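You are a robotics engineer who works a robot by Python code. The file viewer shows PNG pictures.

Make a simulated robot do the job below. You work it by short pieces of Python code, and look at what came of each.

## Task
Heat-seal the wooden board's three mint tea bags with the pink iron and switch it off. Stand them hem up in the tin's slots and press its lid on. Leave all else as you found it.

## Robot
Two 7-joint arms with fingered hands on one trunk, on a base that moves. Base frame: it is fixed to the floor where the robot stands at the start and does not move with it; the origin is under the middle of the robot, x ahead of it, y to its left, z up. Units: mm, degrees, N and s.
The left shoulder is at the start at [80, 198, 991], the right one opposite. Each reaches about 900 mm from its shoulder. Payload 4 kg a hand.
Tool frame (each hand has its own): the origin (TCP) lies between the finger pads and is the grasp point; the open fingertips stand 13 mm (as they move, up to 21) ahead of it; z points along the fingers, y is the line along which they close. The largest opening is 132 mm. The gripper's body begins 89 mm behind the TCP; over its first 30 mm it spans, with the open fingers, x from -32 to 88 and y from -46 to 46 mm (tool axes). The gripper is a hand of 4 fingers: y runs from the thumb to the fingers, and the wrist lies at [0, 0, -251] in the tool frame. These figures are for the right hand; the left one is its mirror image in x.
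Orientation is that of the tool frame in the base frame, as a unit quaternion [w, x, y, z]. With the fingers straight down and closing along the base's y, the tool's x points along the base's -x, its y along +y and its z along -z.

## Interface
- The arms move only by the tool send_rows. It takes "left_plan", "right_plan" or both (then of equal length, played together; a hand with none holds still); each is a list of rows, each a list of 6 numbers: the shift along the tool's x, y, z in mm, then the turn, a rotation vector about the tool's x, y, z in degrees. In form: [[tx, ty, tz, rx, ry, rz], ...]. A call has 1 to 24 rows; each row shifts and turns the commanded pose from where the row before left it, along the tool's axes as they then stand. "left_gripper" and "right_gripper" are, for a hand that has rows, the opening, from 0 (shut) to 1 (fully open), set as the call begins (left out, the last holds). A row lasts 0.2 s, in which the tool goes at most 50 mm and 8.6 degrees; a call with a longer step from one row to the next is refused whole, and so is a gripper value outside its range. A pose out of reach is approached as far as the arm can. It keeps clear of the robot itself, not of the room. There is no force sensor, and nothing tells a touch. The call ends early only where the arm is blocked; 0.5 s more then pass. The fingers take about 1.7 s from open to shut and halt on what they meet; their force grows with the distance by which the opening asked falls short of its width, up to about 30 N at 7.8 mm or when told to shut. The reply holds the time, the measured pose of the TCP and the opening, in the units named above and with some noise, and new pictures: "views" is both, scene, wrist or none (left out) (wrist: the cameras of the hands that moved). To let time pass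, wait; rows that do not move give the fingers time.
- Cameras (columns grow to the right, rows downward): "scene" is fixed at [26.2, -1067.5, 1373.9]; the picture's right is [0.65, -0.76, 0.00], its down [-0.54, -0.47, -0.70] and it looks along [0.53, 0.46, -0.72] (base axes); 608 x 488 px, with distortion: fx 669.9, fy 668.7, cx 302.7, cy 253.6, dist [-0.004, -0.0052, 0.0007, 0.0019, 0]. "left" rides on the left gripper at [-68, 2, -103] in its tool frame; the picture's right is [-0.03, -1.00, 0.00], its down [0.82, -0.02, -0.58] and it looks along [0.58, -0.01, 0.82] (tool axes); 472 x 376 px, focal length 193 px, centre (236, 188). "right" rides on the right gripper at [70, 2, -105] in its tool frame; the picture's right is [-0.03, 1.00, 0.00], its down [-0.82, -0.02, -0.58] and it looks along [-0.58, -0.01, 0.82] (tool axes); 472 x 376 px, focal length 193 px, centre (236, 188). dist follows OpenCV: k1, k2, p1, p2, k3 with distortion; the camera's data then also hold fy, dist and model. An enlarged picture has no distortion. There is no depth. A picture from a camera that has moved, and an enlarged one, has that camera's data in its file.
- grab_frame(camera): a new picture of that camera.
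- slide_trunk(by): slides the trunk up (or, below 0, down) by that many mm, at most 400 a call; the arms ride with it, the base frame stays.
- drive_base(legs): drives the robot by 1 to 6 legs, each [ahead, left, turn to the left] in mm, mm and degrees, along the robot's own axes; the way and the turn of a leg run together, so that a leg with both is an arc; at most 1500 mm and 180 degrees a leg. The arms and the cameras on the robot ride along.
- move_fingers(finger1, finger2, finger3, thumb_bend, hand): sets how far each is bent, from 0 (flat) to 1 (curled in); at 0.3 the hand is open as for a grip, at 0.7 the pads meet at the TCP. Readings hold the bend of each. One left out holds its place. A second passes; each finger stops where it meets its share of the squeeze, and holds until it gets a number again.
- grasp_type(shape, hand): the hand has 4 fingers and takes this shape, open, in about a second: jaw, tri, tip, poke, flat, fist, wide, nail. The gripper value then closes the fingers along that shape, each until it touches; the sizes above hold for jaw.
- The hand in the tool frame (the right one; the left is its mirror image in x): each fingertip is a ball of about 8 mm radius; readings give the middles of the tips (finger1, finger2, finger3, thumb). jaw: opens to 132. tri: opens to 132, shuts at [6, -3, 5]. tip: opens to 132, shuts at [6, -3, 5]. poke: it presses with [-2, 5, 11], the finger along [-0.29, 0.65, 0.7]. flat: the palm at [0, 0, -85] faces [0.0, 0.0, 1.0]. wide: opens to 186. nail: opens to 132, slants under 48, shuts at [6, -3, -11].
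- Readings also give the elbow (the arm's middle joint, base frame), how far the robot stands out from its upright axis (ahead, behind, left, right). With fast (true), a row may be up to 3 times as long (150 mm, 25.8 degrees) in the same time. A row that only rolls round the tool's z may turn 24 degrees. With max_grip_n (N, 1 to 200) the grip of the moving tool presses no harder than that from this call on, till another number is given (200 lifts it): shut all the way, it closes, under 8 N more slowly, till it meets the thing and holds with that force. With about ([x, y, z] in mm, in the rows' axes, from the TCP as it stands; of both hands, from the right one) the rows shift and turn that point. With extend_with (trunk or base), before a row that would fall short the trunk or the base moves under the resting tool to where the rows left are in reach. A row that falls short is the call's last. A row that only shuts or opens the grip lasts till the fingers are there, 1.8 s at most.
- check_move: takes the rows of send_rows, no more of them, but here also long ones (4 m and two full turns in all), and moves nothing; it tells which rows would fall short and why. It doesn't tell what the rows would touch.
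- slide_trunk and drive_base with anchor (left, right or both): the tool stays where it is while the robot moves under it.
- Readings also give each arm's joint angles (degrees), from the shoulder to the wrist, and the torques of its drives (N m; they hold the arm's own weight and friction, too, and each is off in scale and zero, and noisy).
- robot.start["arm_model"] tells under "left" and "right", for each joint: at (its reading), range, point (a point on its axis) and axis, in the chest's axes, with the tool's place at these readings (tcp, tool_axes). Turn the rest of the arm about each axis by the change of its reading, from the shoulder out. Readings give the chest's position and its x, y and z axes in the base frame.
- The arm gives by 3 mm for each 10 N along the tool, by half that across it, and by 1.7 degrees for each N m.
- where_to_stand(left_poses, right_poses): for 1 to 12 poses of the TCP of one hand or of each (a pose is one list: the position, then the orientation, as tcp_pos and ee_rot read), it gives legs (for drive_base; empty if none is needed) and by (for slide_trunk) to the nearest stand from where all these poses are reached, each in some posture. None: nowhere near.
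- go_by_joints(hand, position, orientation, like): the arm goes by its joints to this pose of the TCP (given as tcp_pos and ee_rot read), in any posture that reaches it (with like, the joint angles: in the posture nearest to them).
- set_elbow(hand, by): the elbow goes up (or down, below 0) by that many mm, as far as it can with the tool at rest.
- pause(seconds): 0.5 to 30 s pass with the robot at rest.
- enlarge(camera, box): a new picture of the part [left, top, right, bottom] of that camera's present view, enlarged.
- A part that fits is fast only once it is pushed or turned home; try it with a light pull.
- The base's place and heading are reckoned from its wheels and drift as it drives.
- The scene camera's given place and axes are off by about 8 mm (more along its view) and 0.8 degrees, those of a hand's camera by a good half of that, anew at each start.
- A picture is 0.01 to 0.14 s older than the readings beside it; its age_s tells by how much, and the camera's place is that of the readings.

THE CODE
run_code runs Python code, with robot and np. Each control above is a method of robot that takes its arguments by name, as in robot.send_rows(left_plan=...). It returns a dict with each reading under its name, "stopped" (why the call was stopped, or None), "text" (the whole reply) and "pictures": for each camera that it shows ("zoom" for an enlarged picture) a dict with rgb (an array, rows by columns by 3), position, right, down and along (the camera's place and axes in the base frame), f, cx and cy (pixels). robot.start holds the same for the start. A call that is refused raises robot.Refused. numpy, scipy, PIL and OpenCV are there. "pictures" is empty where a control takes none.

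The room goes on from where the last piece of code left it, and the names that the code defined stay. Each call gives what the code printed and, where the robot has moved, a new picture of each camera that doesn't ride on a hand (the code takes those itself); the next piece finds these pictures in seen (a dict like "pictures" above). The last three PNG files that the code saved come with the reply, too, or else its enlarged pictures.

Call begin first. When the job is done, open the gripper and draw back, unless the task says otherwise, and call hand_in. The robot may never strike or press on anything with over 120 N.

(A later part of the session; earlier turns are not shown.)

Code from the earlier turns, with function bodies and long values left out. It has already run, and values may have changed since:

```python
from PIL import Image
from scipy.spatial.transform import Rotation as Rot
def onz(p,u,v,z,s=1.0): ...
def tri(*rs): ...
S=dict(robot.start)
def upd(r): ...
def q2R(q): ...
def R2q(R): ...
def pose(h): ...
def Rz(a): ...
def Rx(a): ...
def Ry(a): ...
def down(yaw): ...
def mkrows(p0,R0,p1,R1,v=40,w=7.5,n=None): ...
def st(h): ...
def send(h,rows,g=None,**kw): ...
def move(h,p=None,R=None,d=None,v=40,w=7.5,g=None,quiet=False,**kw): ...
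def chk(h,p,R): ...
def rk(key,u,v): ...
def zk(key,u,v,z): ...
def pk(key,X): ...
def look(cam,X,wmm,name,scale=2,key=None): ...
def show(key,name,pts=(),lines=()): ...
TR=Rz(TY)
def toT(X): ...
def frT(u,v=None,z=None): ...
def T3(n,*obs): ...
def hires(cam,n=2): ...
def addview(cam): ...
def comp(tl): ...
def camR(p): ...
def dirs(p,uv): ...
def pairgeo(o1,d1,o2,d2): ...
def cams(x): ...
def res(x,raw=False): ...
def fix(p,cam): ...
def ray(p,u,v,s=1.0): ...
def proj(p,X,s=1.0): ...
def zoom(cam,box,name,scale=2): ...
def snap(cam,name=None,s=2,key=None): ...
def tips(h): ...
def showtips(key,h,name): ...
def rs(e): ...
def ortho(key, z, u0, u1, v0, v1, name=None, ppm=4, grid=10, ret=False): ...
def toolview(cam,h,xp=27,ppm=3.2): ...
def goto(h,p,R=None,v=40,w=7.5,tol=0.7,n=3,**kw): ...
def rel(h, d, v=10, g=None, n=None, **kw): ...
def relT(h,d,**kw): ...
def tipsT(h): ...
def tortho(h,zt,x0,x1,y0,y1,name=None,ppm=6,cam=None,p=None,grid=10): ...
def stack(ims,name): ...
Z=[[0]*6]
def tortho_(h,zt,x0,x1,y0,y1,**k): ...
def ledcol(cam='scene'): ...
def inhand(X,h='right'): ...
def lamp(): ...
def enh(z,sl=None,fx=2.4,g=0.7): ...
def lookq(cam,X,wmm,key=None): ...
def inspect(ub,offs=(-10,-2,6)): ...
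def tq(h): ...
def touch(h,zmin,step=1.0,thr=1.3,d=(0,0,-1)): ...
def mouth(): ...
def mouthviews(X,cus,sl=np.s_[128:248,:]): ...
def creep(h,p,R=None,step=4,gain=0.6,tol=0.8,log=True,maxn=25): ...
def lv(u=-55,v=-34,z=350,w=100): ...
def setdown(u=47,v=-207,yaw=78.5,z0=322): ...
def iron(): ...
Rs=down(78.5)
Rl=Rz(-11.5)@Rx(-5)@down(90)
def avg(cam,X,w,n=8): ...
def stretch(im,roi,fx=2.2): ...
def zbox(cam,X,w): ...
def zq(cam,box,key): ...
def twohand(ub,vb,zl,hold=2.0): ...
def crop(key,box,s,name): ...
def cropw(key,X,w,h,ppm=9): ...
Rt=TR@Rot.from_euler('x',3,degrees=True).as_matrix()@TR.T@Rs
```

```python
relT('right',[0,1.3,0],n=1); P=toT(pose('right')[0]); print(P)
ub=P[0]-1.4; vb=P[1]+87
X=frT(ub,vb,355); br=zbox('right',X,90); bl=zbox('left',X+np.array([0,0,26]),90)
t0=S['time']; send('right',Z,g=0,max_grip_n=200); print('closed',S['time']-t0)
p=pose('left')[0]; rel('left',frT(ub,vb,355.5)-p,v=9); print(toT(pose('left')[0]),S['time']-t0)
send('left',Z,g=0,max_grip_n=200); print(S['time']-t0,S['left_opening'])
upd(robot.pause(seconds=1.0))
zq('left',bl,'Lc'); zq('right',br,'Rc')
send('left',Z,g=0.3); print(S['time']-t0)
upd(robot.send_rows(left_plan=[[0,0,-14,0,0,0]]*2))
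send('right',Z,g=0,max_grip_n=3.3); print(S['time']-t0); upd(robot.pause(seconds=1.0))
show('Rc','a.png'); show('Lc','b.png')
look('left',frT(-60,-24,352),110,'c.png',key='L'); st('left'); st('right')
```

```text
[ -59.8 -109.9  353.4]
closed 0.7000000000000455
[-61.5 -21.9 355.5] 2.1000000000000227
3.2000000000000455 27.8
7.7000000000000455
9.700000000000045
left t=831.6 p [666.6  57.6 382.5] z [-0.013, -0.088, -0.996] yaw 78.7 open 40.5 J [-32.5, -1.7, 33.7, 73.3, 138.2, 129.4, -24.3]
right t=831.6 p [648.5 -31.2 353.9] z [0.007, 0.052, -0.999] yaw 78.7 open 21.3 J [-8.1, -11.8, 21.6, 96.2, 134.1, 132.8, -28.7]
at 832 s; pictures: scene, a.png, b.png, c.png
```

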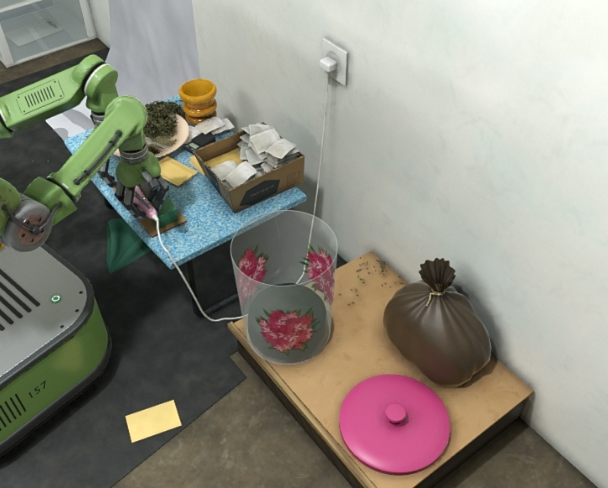

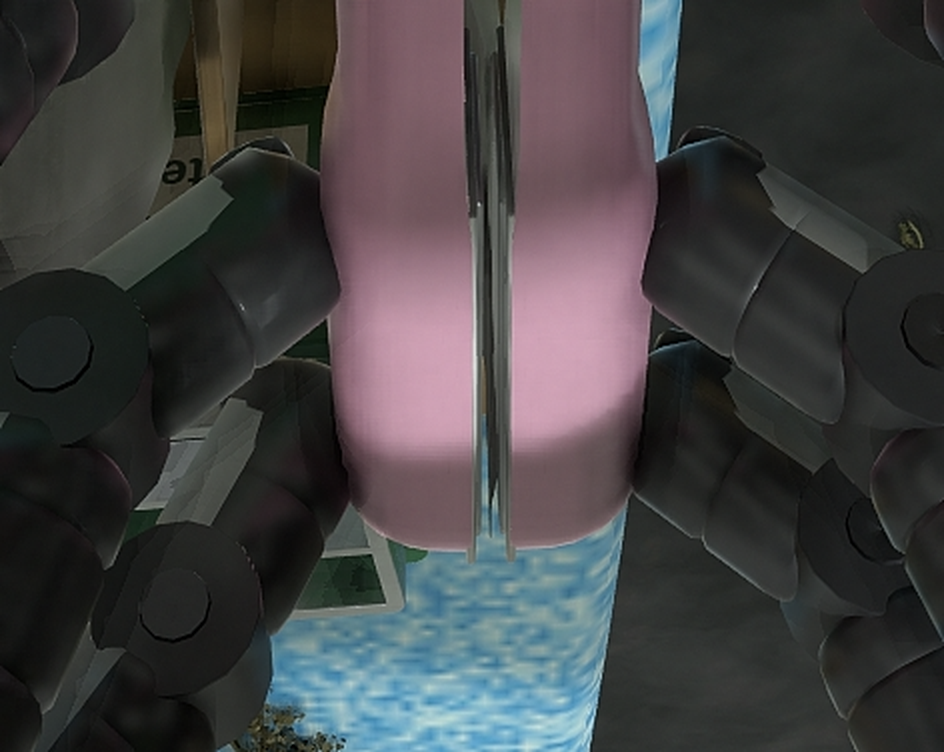

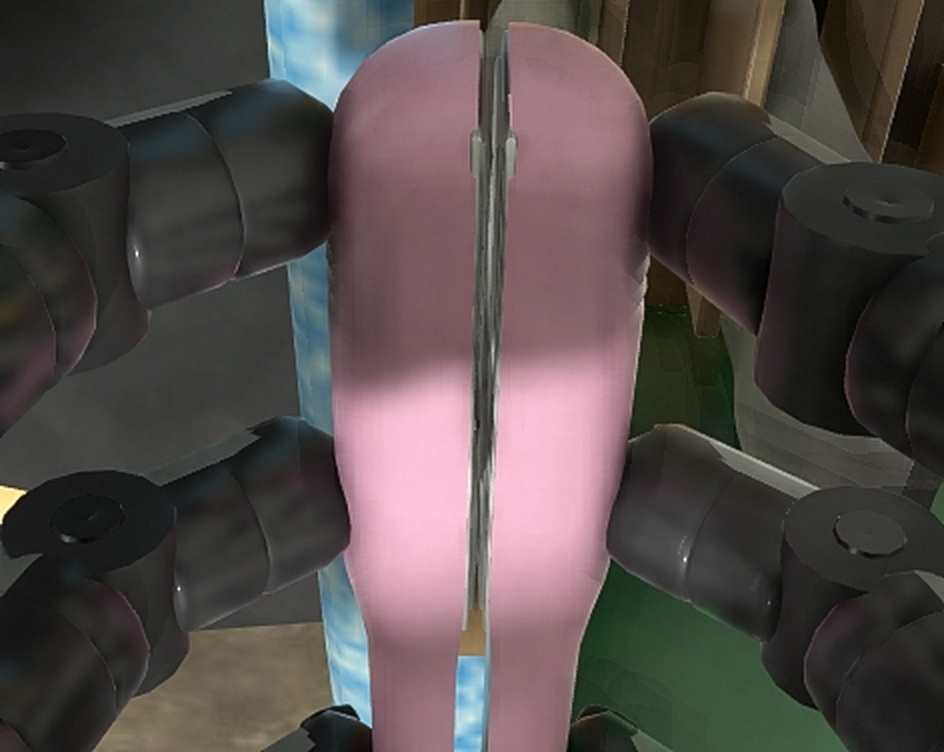

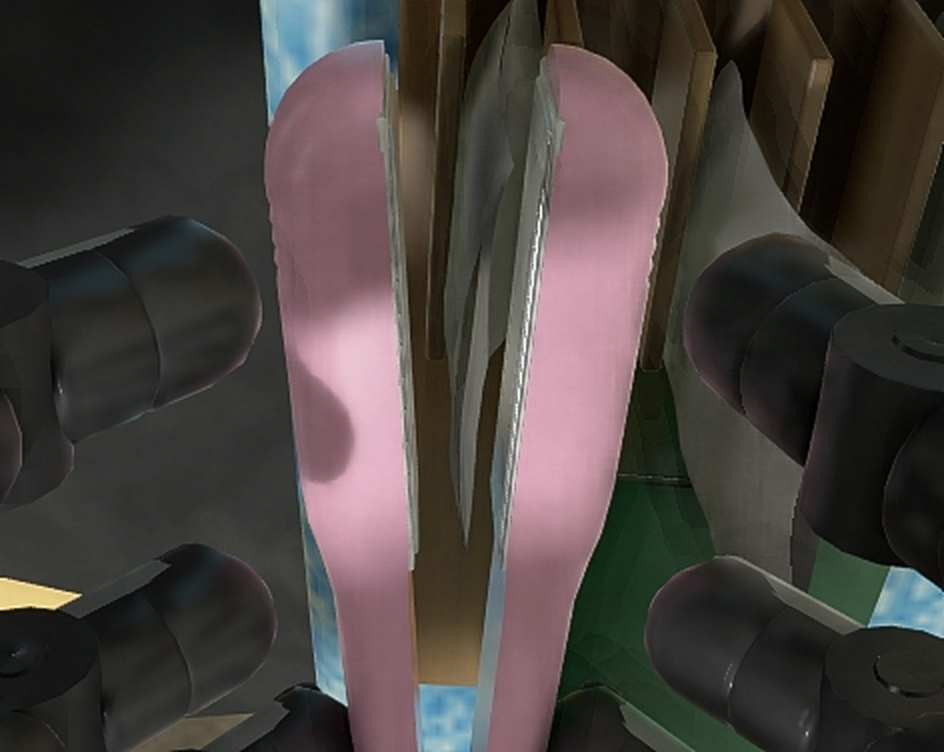

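```python
rel('left',[0,0,30],v=15)
move('left',p=frT(-50,80,440),v=25,quiet=True)
p=toT(pose('right')[0])
creep('right',frT(p[0],p[1],390),step=5)
send('right',Z,g=0,max_grip_n=15)
move('right',p=frT(-50,-170,402),v=20,quiet=True)
Rt2=TR@Rot.from_euler('x',2,degrees=True).as_matrix()@TR.T@Rs
move('right',p=frT(47,-198,400),R=Rt2,v=20)
move('left',p=frT(30,60,440),R=Rs,v=25,quiet=True)
Image.fromarray(np.asarray(iron())).save('a.png')
look('left',frT(20,-70,320),260,'b.png',key='L')
look('scene',frT(40,-130,320),330,'c.png',scale=1.6,key='S')
```

```text
POS ERR [-3.1  2.2 -2. ]
creep right [ -61.1 -110.9  390.2] t 839.9 [[-1.4, 0.3, -1.1], [1.3, 1.2, 0.4], [0.4, 0.1, 0.4], [0.7, 0.2, 0.2], [-1.3, 0.2, -1.3], [-1.1, -0.5, 1.3], [0.5, 1.4, -1.2], [1.1, -1.3, 0.0], [-0.4, -0.5, 0.2]]
right t=843.9 p [ 737.9 -137.4  398.7] z [0.008, 0.035, -0.999] yaw 78.4 open 20.3 J [7.7, 2.6, 27.2, 80.2, 127.1, 141.6, -50.3]
at 846 s; pictures: scene, a.png, b.png, c.png
```

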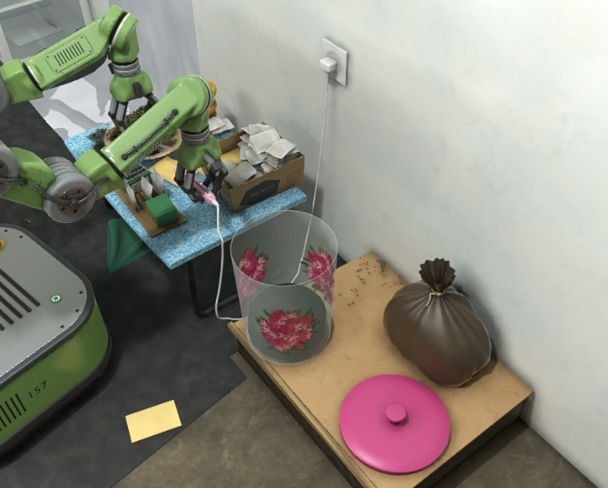

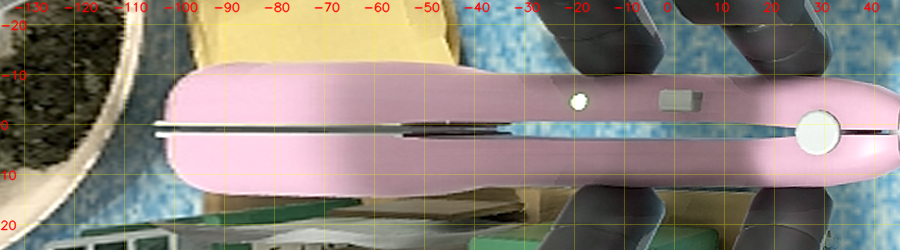

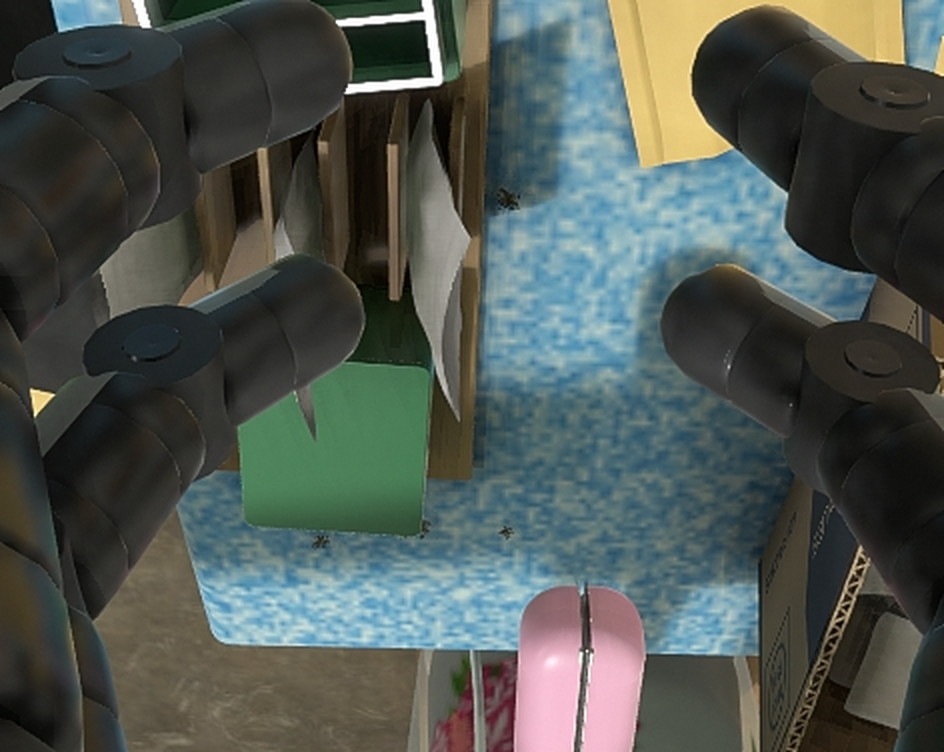

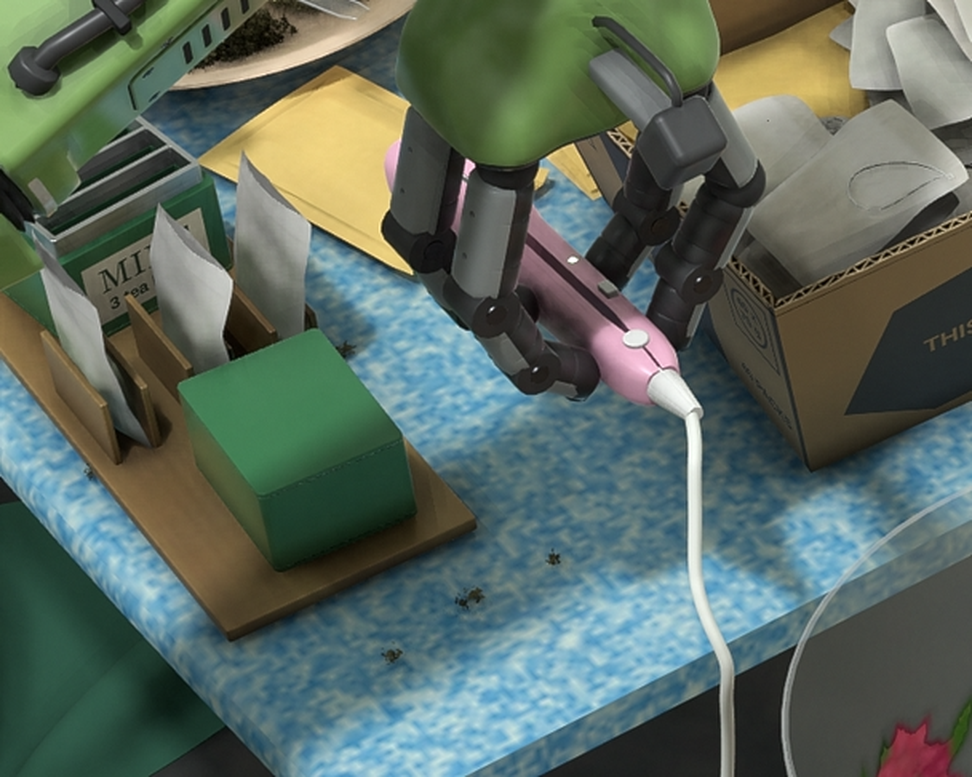

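```python
Rt3=TR@Rot.from_euler('x',3.5,degrees=True).as_matrix()@TR.T@Rs
goto('right',frT(50,-196,345),Rt3,v=14,w=3,n=1)
creep('right',frT(50,-196,312),Rt3,step=7)
touch('right',297.5,step=2,thr=2.0)
print(tipsT('right'))
look('scene',frT(50,-160,300),240,'c.png',scale=1.6,key='S')
look('left',frT(50,-130,295),200,'b.png',key='L')
```

```text
right t=847.6 p [ 739.4 -136.3  345.4] z [0.013, 0.057, -0.998] yaw 78.5 open 20.3 J [8.3, 5.5, 18.3, 78.0, 138.5, 126.7, -40.8]
   err [-0.5  0.7  0.4] T [  49.3 -195.4  345.4]
creep right [  49.8 -195.9  311.9] t 853.4 [[-0.2, 0.4, -0.2], [-0.4, -0.2, -0.4], [0.1, -0.1, 0.7], [1.7, 0.5, -0.7], [0.7, -0.4, 0.4], [-0.5, -1.5, -0.3], [-1.7, 0.3, 0.1], [-0.2, 0.1, -0.1]]
[(np.float64(310.7), np.float64(28.9)), (np.float64(308.2), np.float64(28.9)), (np.float64(306.1), np.float64(28.8)), (np.float64(304.1), np.float64(28.4)), (np.float64(302.5), np.float64(28.8)), (np.float64(300.2), np.float64(29.0)), (np.float64(298.8), np.float64(27.6)), (np.float64(296.9), np.float64(26.3))]
[[  32.9 -213.   290.9]
 [  32.8 -177.9  294. ]
 [  67.6 -177.   293.2]
 [  66.6 -213.   290.4]]
at 859 s; pictures: scene, c.png, b.png
```

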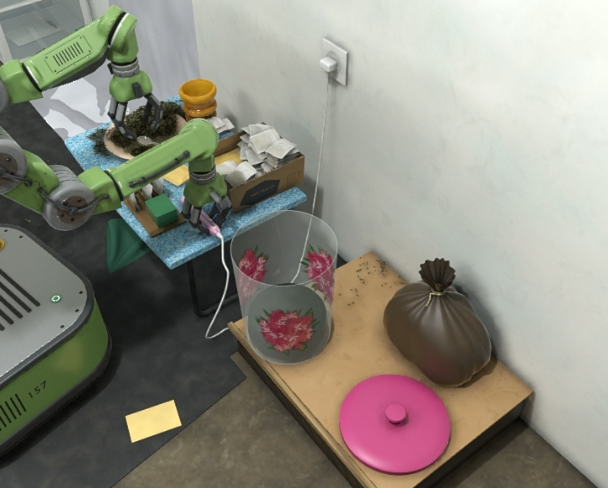

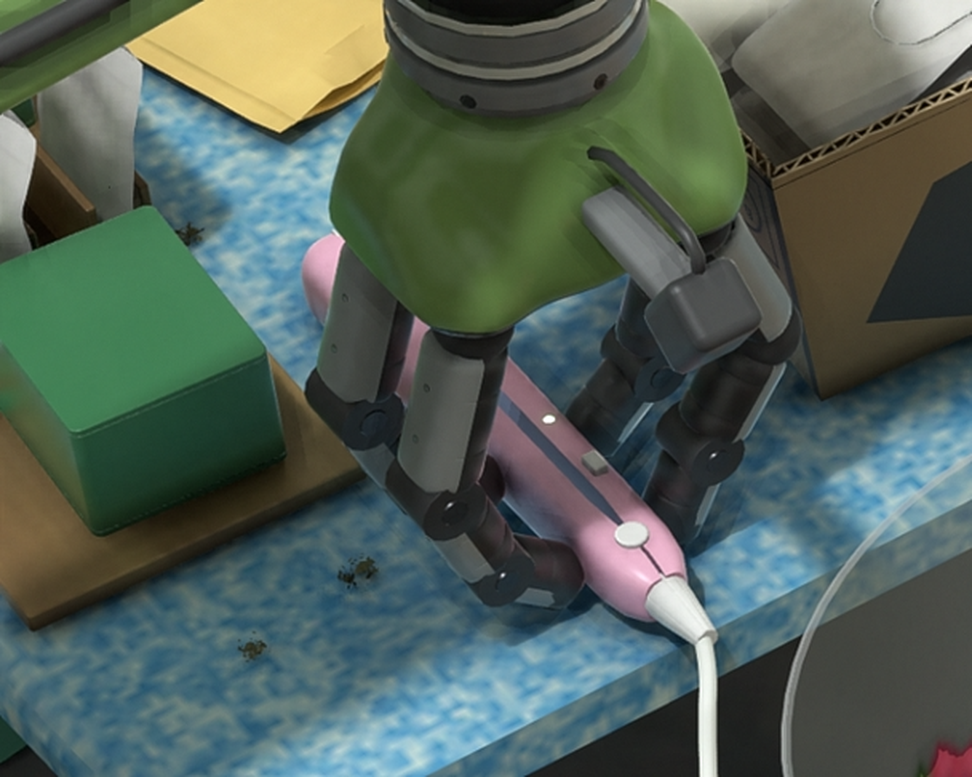

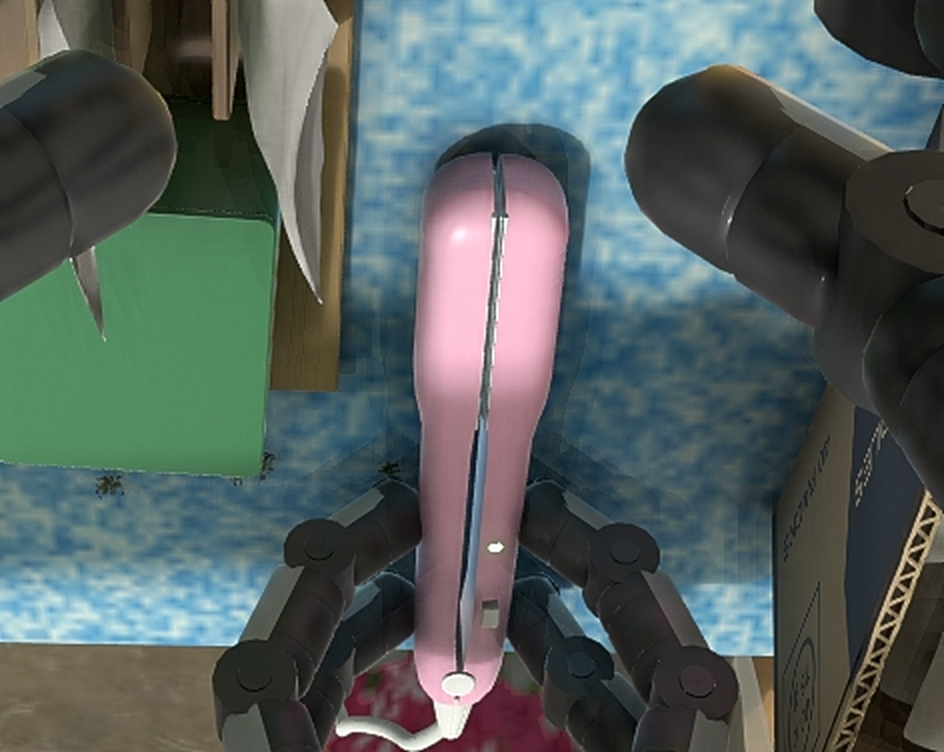

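```python
send('right',Z,g=0,max_grip_n=3.3); upd(robot.pause(seconds=0.6))
send('right',Z,g=0.34); send('right',Z,max_grip_n=200,g=0.34); st('right')
rel('right',[0,0,25],v=6); rel('right',[-4,0,70],v=15); st('right')
look('right',frT(50,-170,295),170,'a.png',key='R')
look('left',frT(50,-160,295),200,'b.png',key='L')
look('scene',frT(50,-160,300),200,'c.png',scale=1.6,key='S')
```

```text
right t=862.5 p [ 739.9 -136.6  296.3] z [0.013, 0.06, -0.998] yaw 78.4 open 46.0 J [8.2, 8.3, 12.2, 73.1, 145.8, 114.0, -33.9]
right t=865.6 p [ 736.1 -136.8  392.1] z [0.013, 0.06, -0.998] yaw 78.4 open 46.0 J [8.4, 2.4, 26.1, 80.5, 130.2, 139.3, -48.9]
at 866 s; pictures: scene, a.png, b.png, c.png
```

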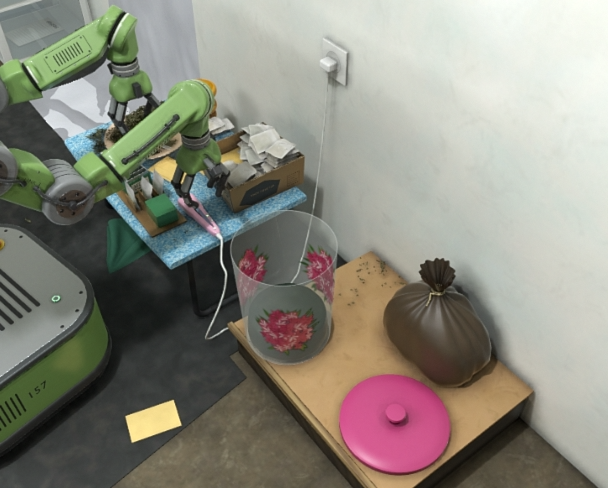

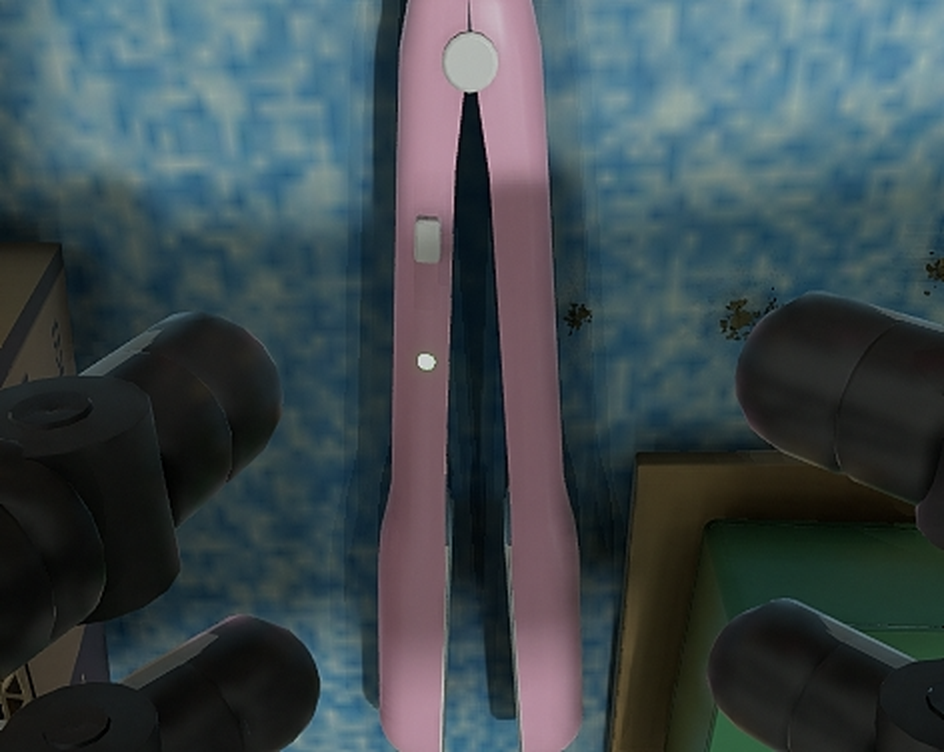

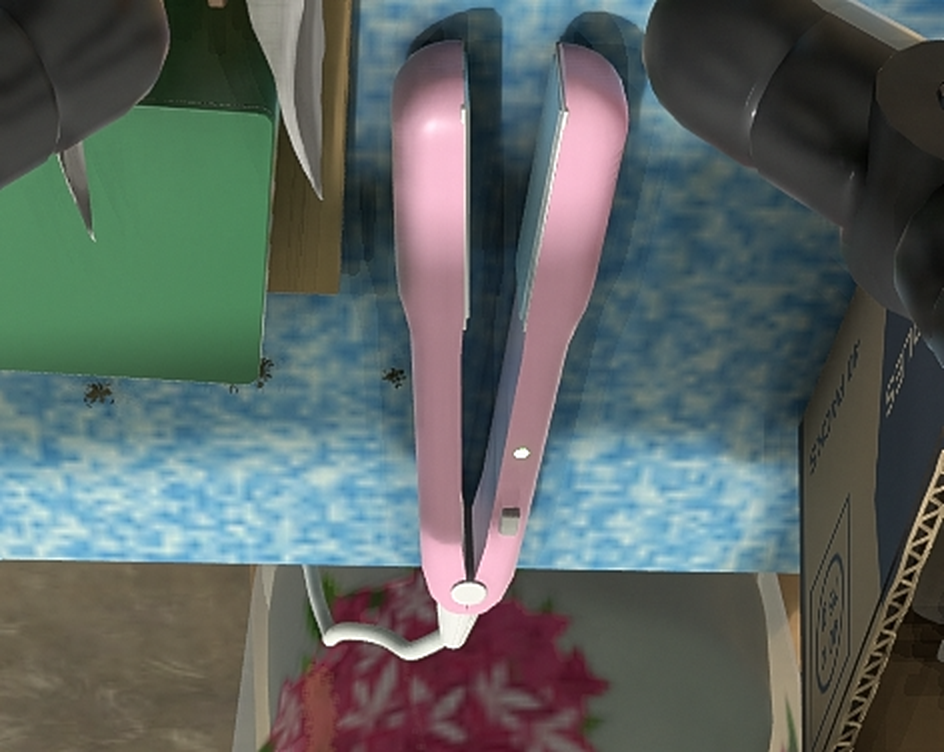

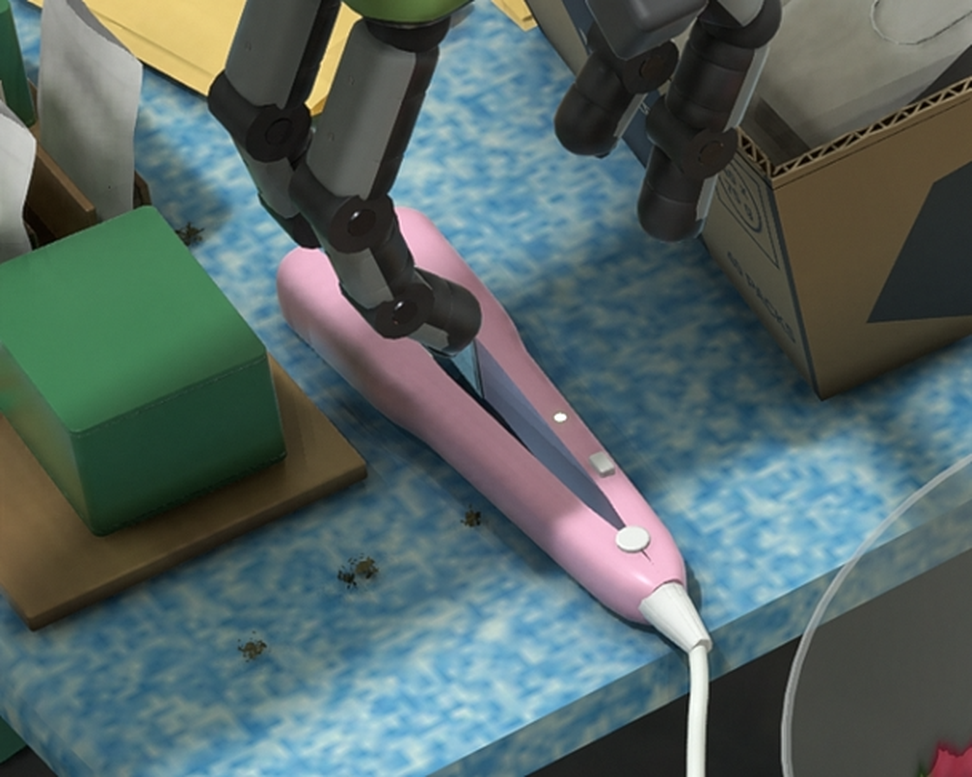

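```python
K=T3('knob',('R',428,241),('L',510,525),('S',603,462))
H=T3('hinge',('R',471,62),('L',469,593),('S',632,538))
La=T3('lamp',('R',426,361),('L',521,453),('S',560,417))
move('left',p=frT(55,-20,400),R=Rs,v=25,g=0.8,quiet=True)
move('right',p=frT(45,-200,400),R=down(-11.5),v=25)
upd(robot.grasp_type(shape='poke',hand='right')); st('right'); print(tipsT('right'), S['right_fingertips'])
look('scene',frT(50,-190,350),260,'c.png',scale=1.6,key='S')
look('left',frT(50,-190,330),200,'b.png',key='L')
```

```text
knob [ 747.3 -141.3  301.6] T [  58.1 -198.7  301.6] [0.8, 0.7, 0.4]
hinge [ 734.2 -165.7  300.3] T [  50.1 -225.3  300.3] [0.6, 0.9, 0.4]
lamp [ 752.9 -119.8  299.9] T [  59.3 -176.5  299.9] [0.5, 0.6, 0.3]
right t=869.8 p [ 733.2 -139.1  399.8] z [-0.006, -0.001, -1.0] yaw -11.2 open 46.0 J [6.8, 7.0, 17.8, 87.1, 120.8, 146.5, 35.5]
right t=871.4 p [ 733.1 -139.1  399.7] z [-0.006, -0.001, -1.0] yaw -10.9 open 0.0 J [6.8, 7.0, 17.8, 87.1, 120.8, 146.5, 35.3]
[[  25.9 -189.5  431.9]
 [  61.7 -189.2  431.6]
 [  62.1 -207.9  431.9]
 [  42.8 -195.9  394.6]] [[17.9, 10.0, -32.1], [-17.9, 9.9, -32.0], [-18.1, -8.8, -32.3], [0.9, 3.5, 5.1]]
at 871 s; pictures: scene, c.png, b.png
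```

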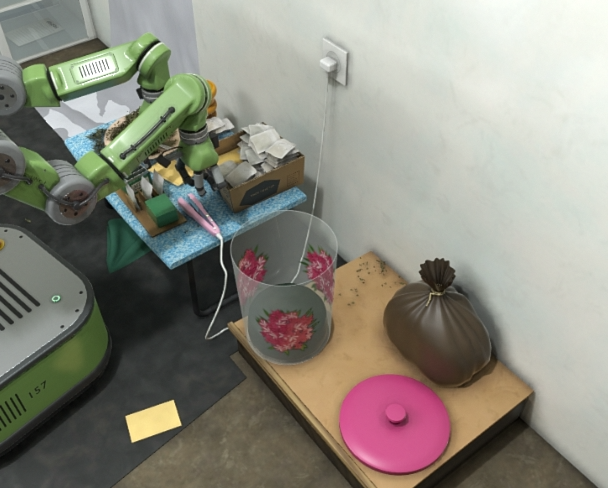

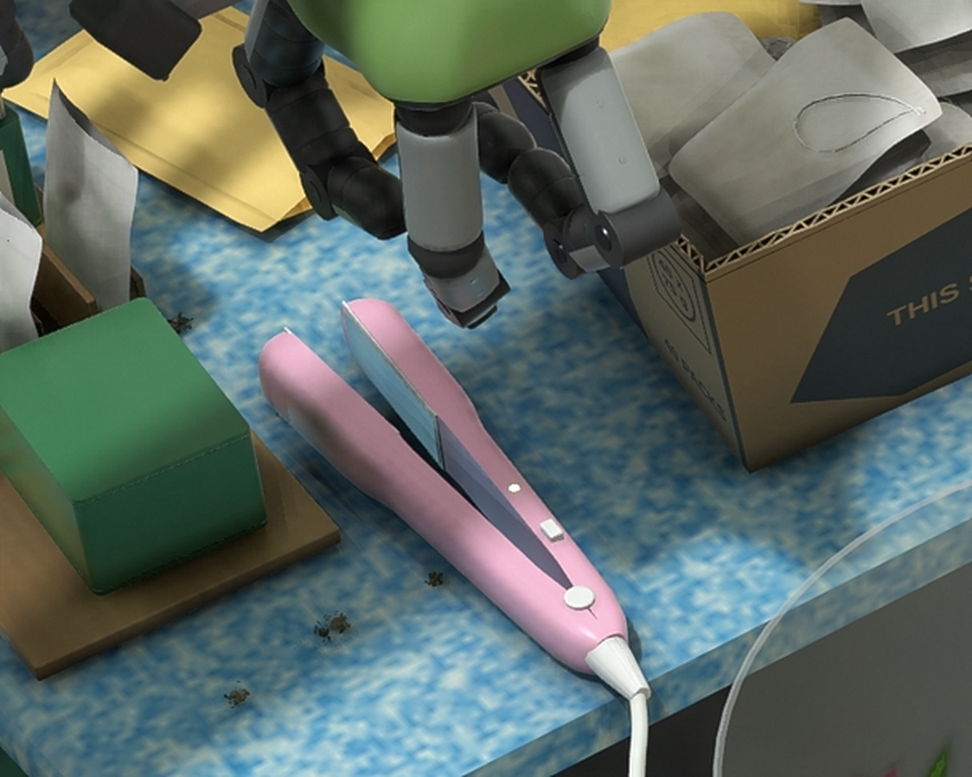

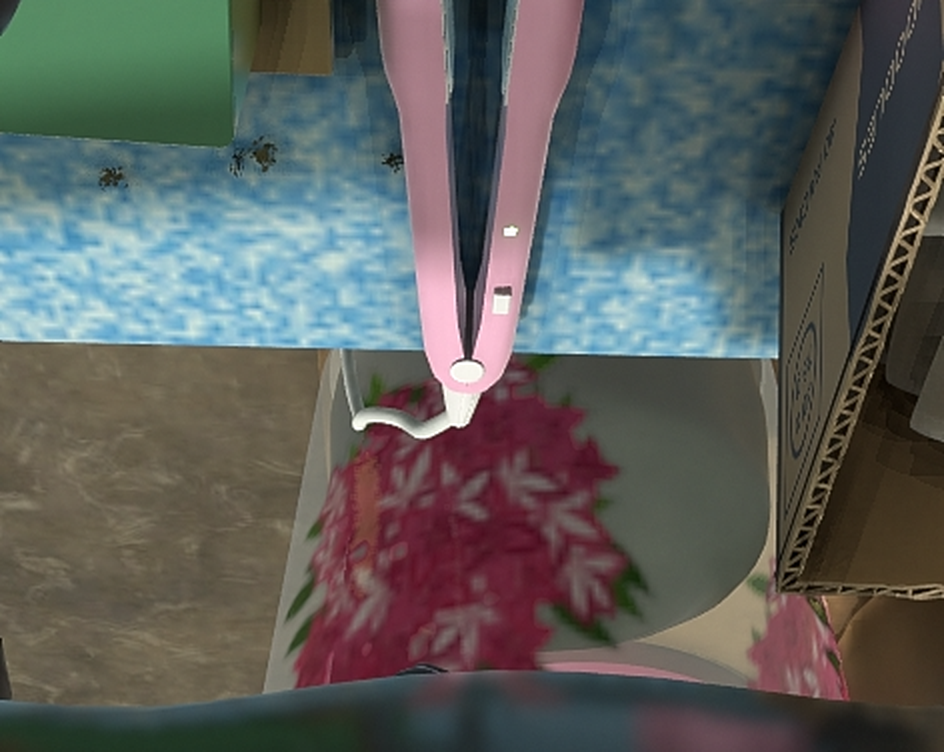

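```python
Rp=down(-11.5)
goto('right',frT(58.5,-201.5,345),Rp,v=20,n=1)
creep('right',frT(58.5,-201.5,321),Rp,step=6); print(tipsT('right')[3], S['right_fingertips'][3])
look('right',frT(58,-199,303),70,'a.png',key='R')
look('left',frT(58,-199,303),70,'b.png',key='L')
look('scene',frT(58,-199,305),100,'c.png',scale=1.6,key='S')
```

```text
right t=873.1 p [ 745.8 -144.5  346.4] z [-0.002, 0.0, -1.0] yaw -11.5 open 0.0 J [7.2, 12.1, 8.3, 82.3, 133.8, 128.7, 48.3]
   err [-1.4 -0.4  1.4] T [  57.3 -202.1  346.4]
creep right [  60.2 -199.   321.5] t 877.2 [[0.3, 1.8, -0.6], [0.1, -1.8, -1.9], [1.1, 0.7, 0.1], [-0.4, -0.8, 1.2], [0.2, 0.9, -0.2], [0.3, -0.5, 0.6], [-0.2, -0.8, -0.3], [1.7, 2.5, 0.5]]
[  60.6 -198.8  316.1] [-0.4, 0.2, 5.4]
at 877 s; pictures: scene, a.png, b.png, c.png
```

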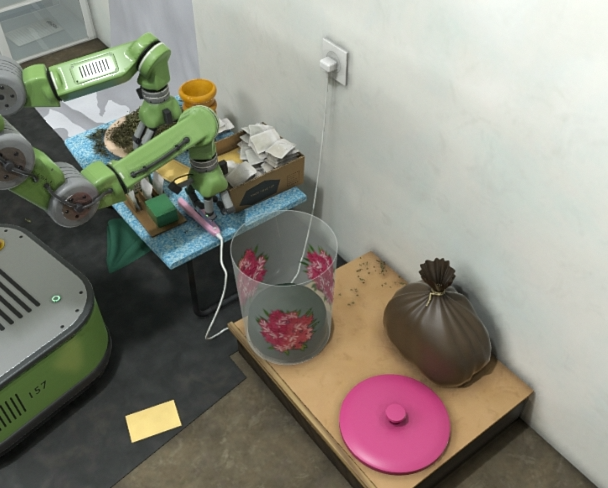

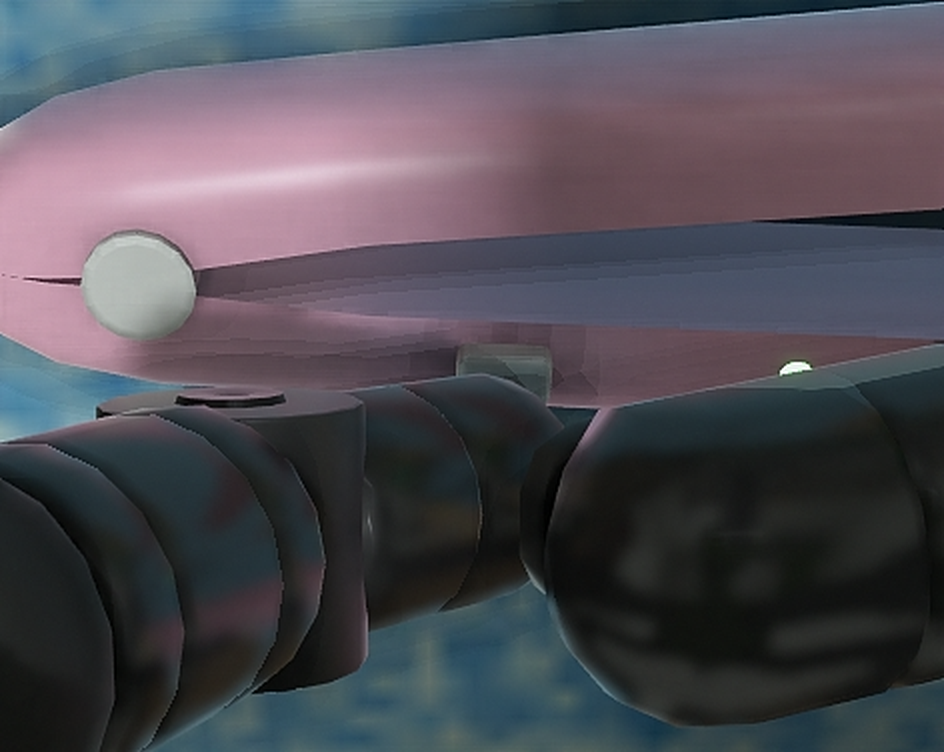

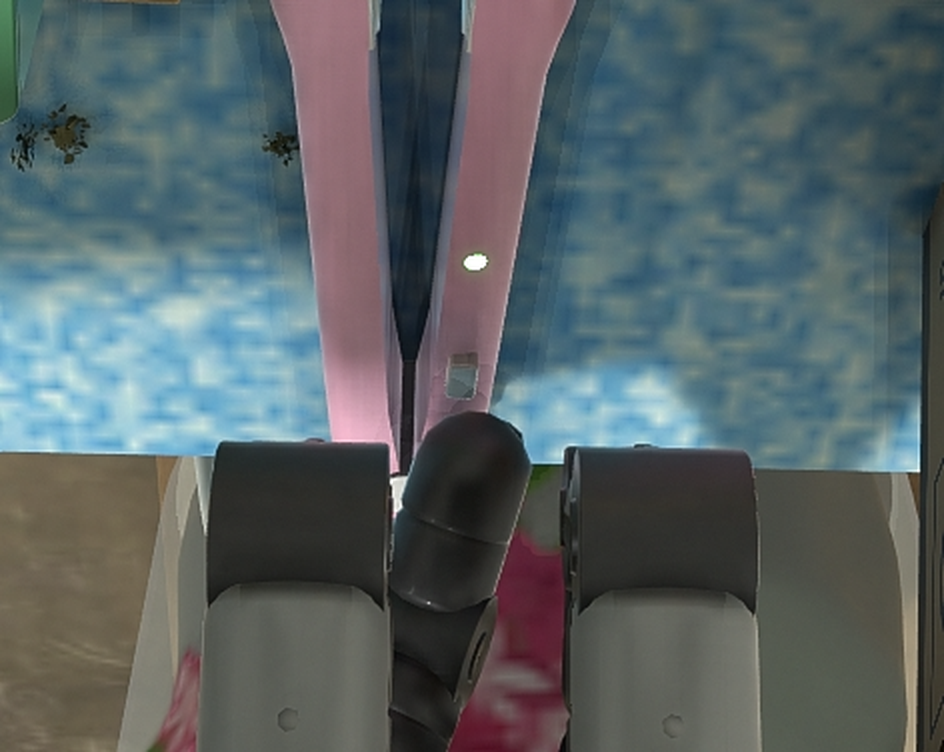

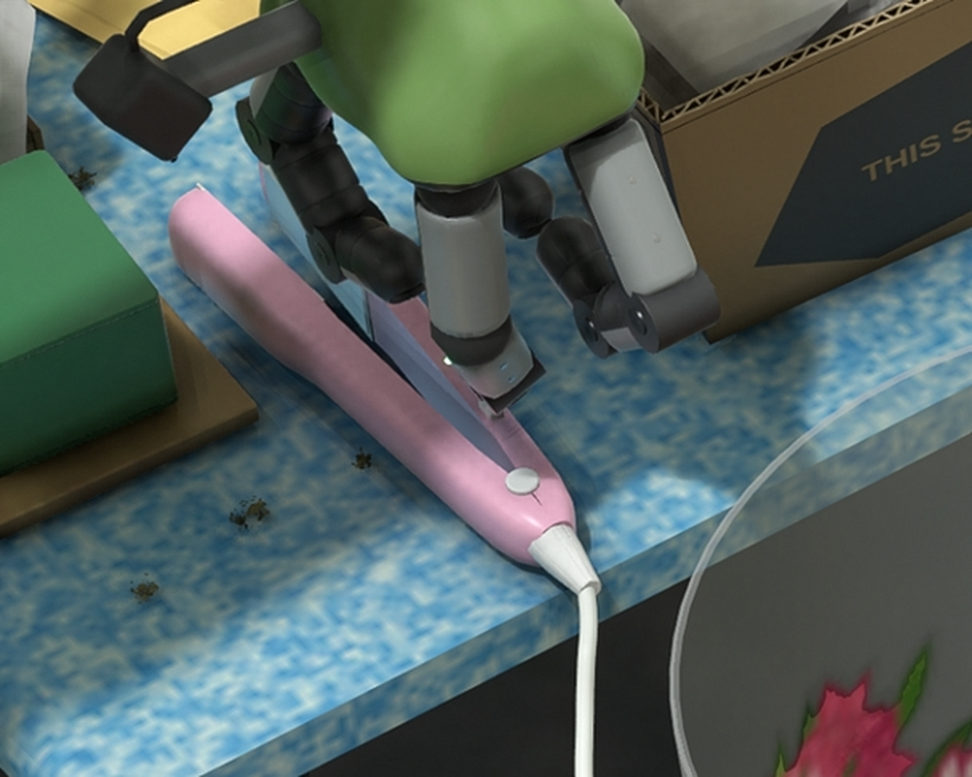

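```python
P=toT(pose('right')[0]); relT('right',[57.6-P[0],-199.3-P[1],0],n=1); print(toT(pose('right')[0]))
touch('right',315.5,step=0.8,thr=1.6)
print(toT(pose('right')[0]),tipsT('right')[3])
look('left',frT(58,-199,303),70,'b.png',key='L')
look('scene',frT(58,-199,305),100,'c.png',scale=1.6,key='S')
```

```text
[  56.8 -201.2  320.9]
[(np.float64(320.8), np.float64(27.7)), (np.float64(318.6), np.float64(27.8)), (np.float64(318.1), np.float64(26.9)), (np.float64(317.6), np.float64(27.4)), (np.float64(317.8), np.float64(27.1)), (np.float64(316.8), np.float64(26.6)), (np.float64(316.7), np.float64(23.6))]
[  56.8 -200.8  316.7] [  56.3 -200.6  311.1]
at 881 s; pictures: scene, b.png, c.png
```

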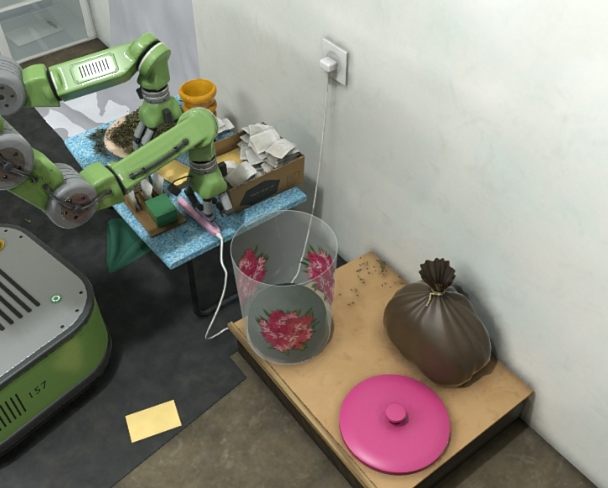

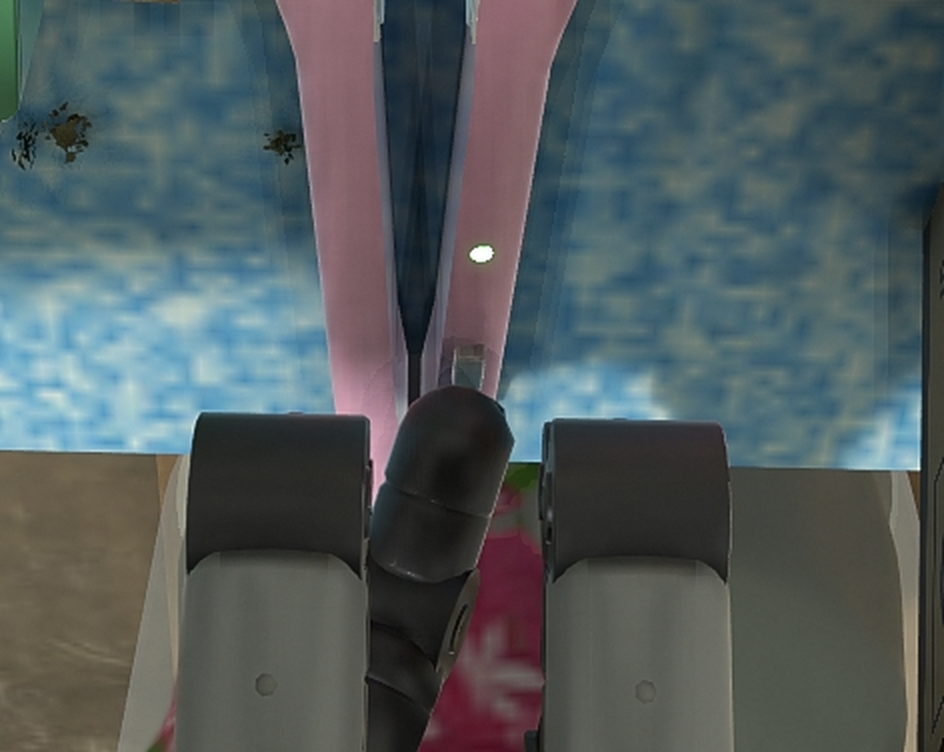

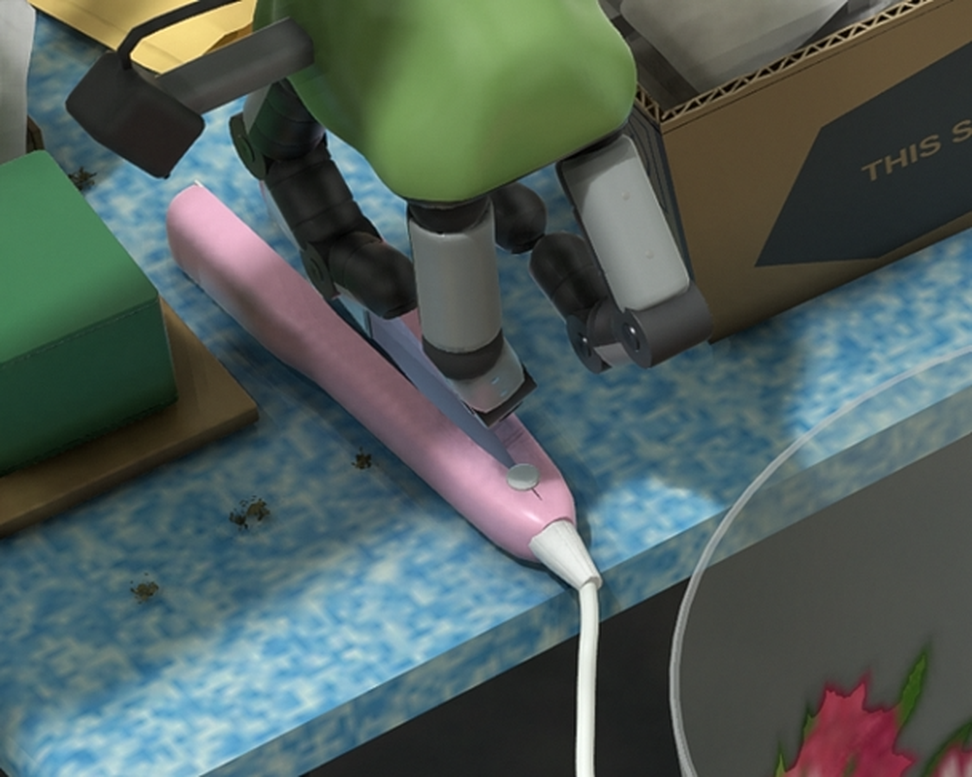

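```python
relT('right',[0.4,8,0],n=5); print(toT(pose('right')[0]),tipsT('right')[3], tq('right').sum())
look('left',frT(58,-195,303),70,'b.png',key='L')
look('scene',frT(58,-195,305),100,'c.png',scale=1.6,key='S')
```

```text
[  56.1 -193.6  317.2] [  56.1 -193.5  311.5] 24.58
at 883 s; pictures: scene, b.png, c.png
```

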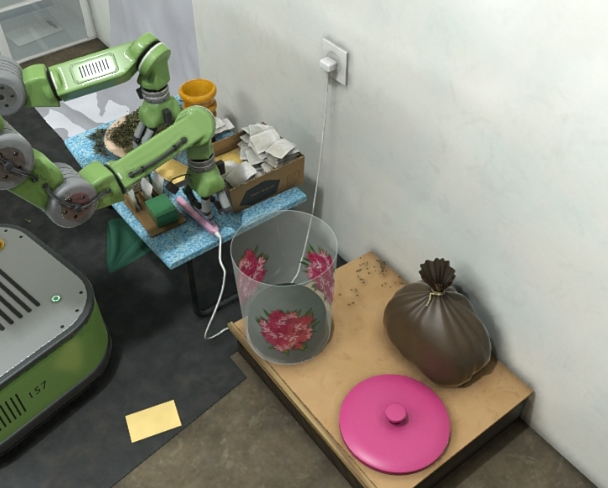

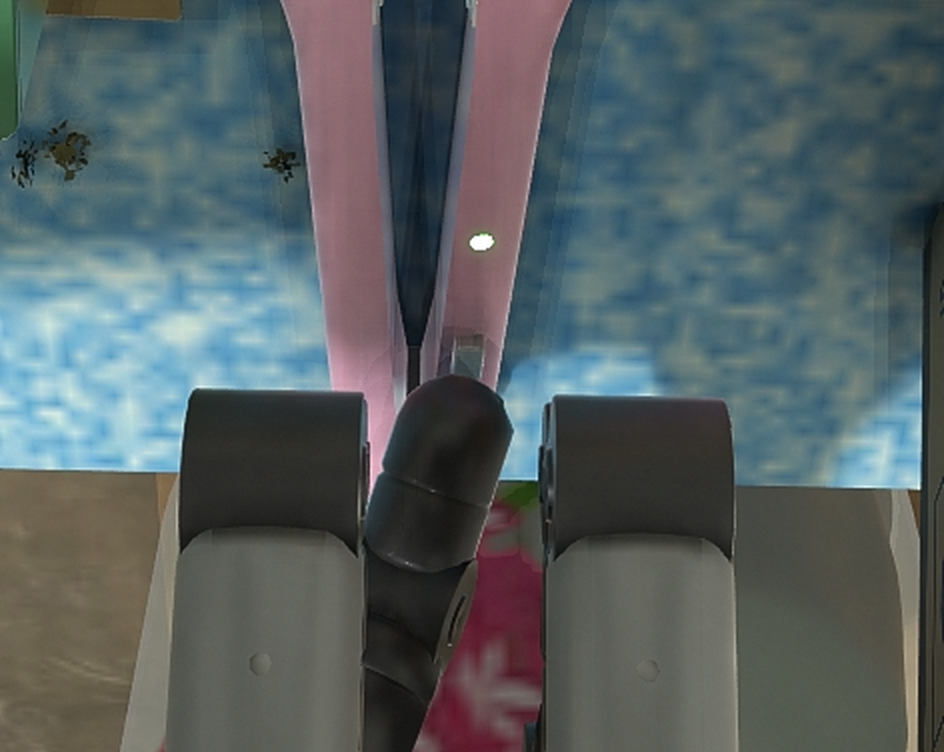

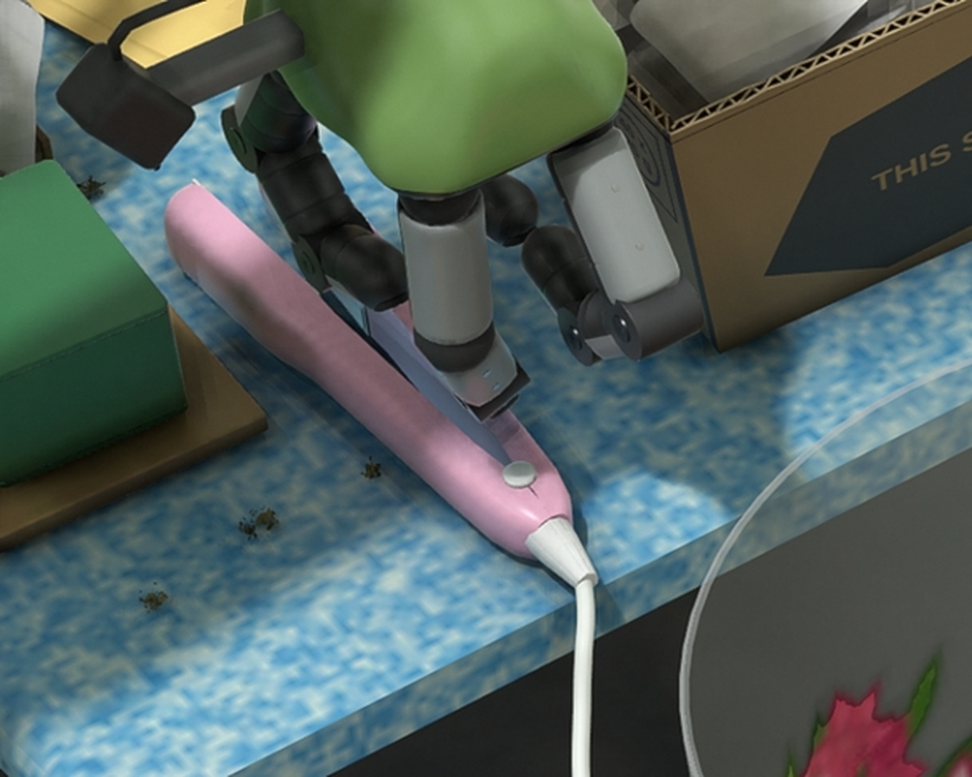

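```python
for i in range(2):
    rel('right',[0,0,-1.0]); print(toT(pose('right')[0]), tq('right').sum())
relT('right',[0.4,7,0],n=4); print(toT(pose('right')[0]),tipsT('right')[3], tq('right').sum())
look('left',frT(58,-190,303),70,'b.png',key='L')
look('scene',frT(58,-190,305),100,'c.png',scale=1.6,key='S')
```

```text
[  56.2 -193.7  317.1] 22.43
[  56.8 -194.3  317.5] 20.279999999999998
[  58.3 -187.9  317.7] [  58.5 -188.3  312.7] 20.270000000000003
at 885 s; pictures: scene, b.png, c.png
```

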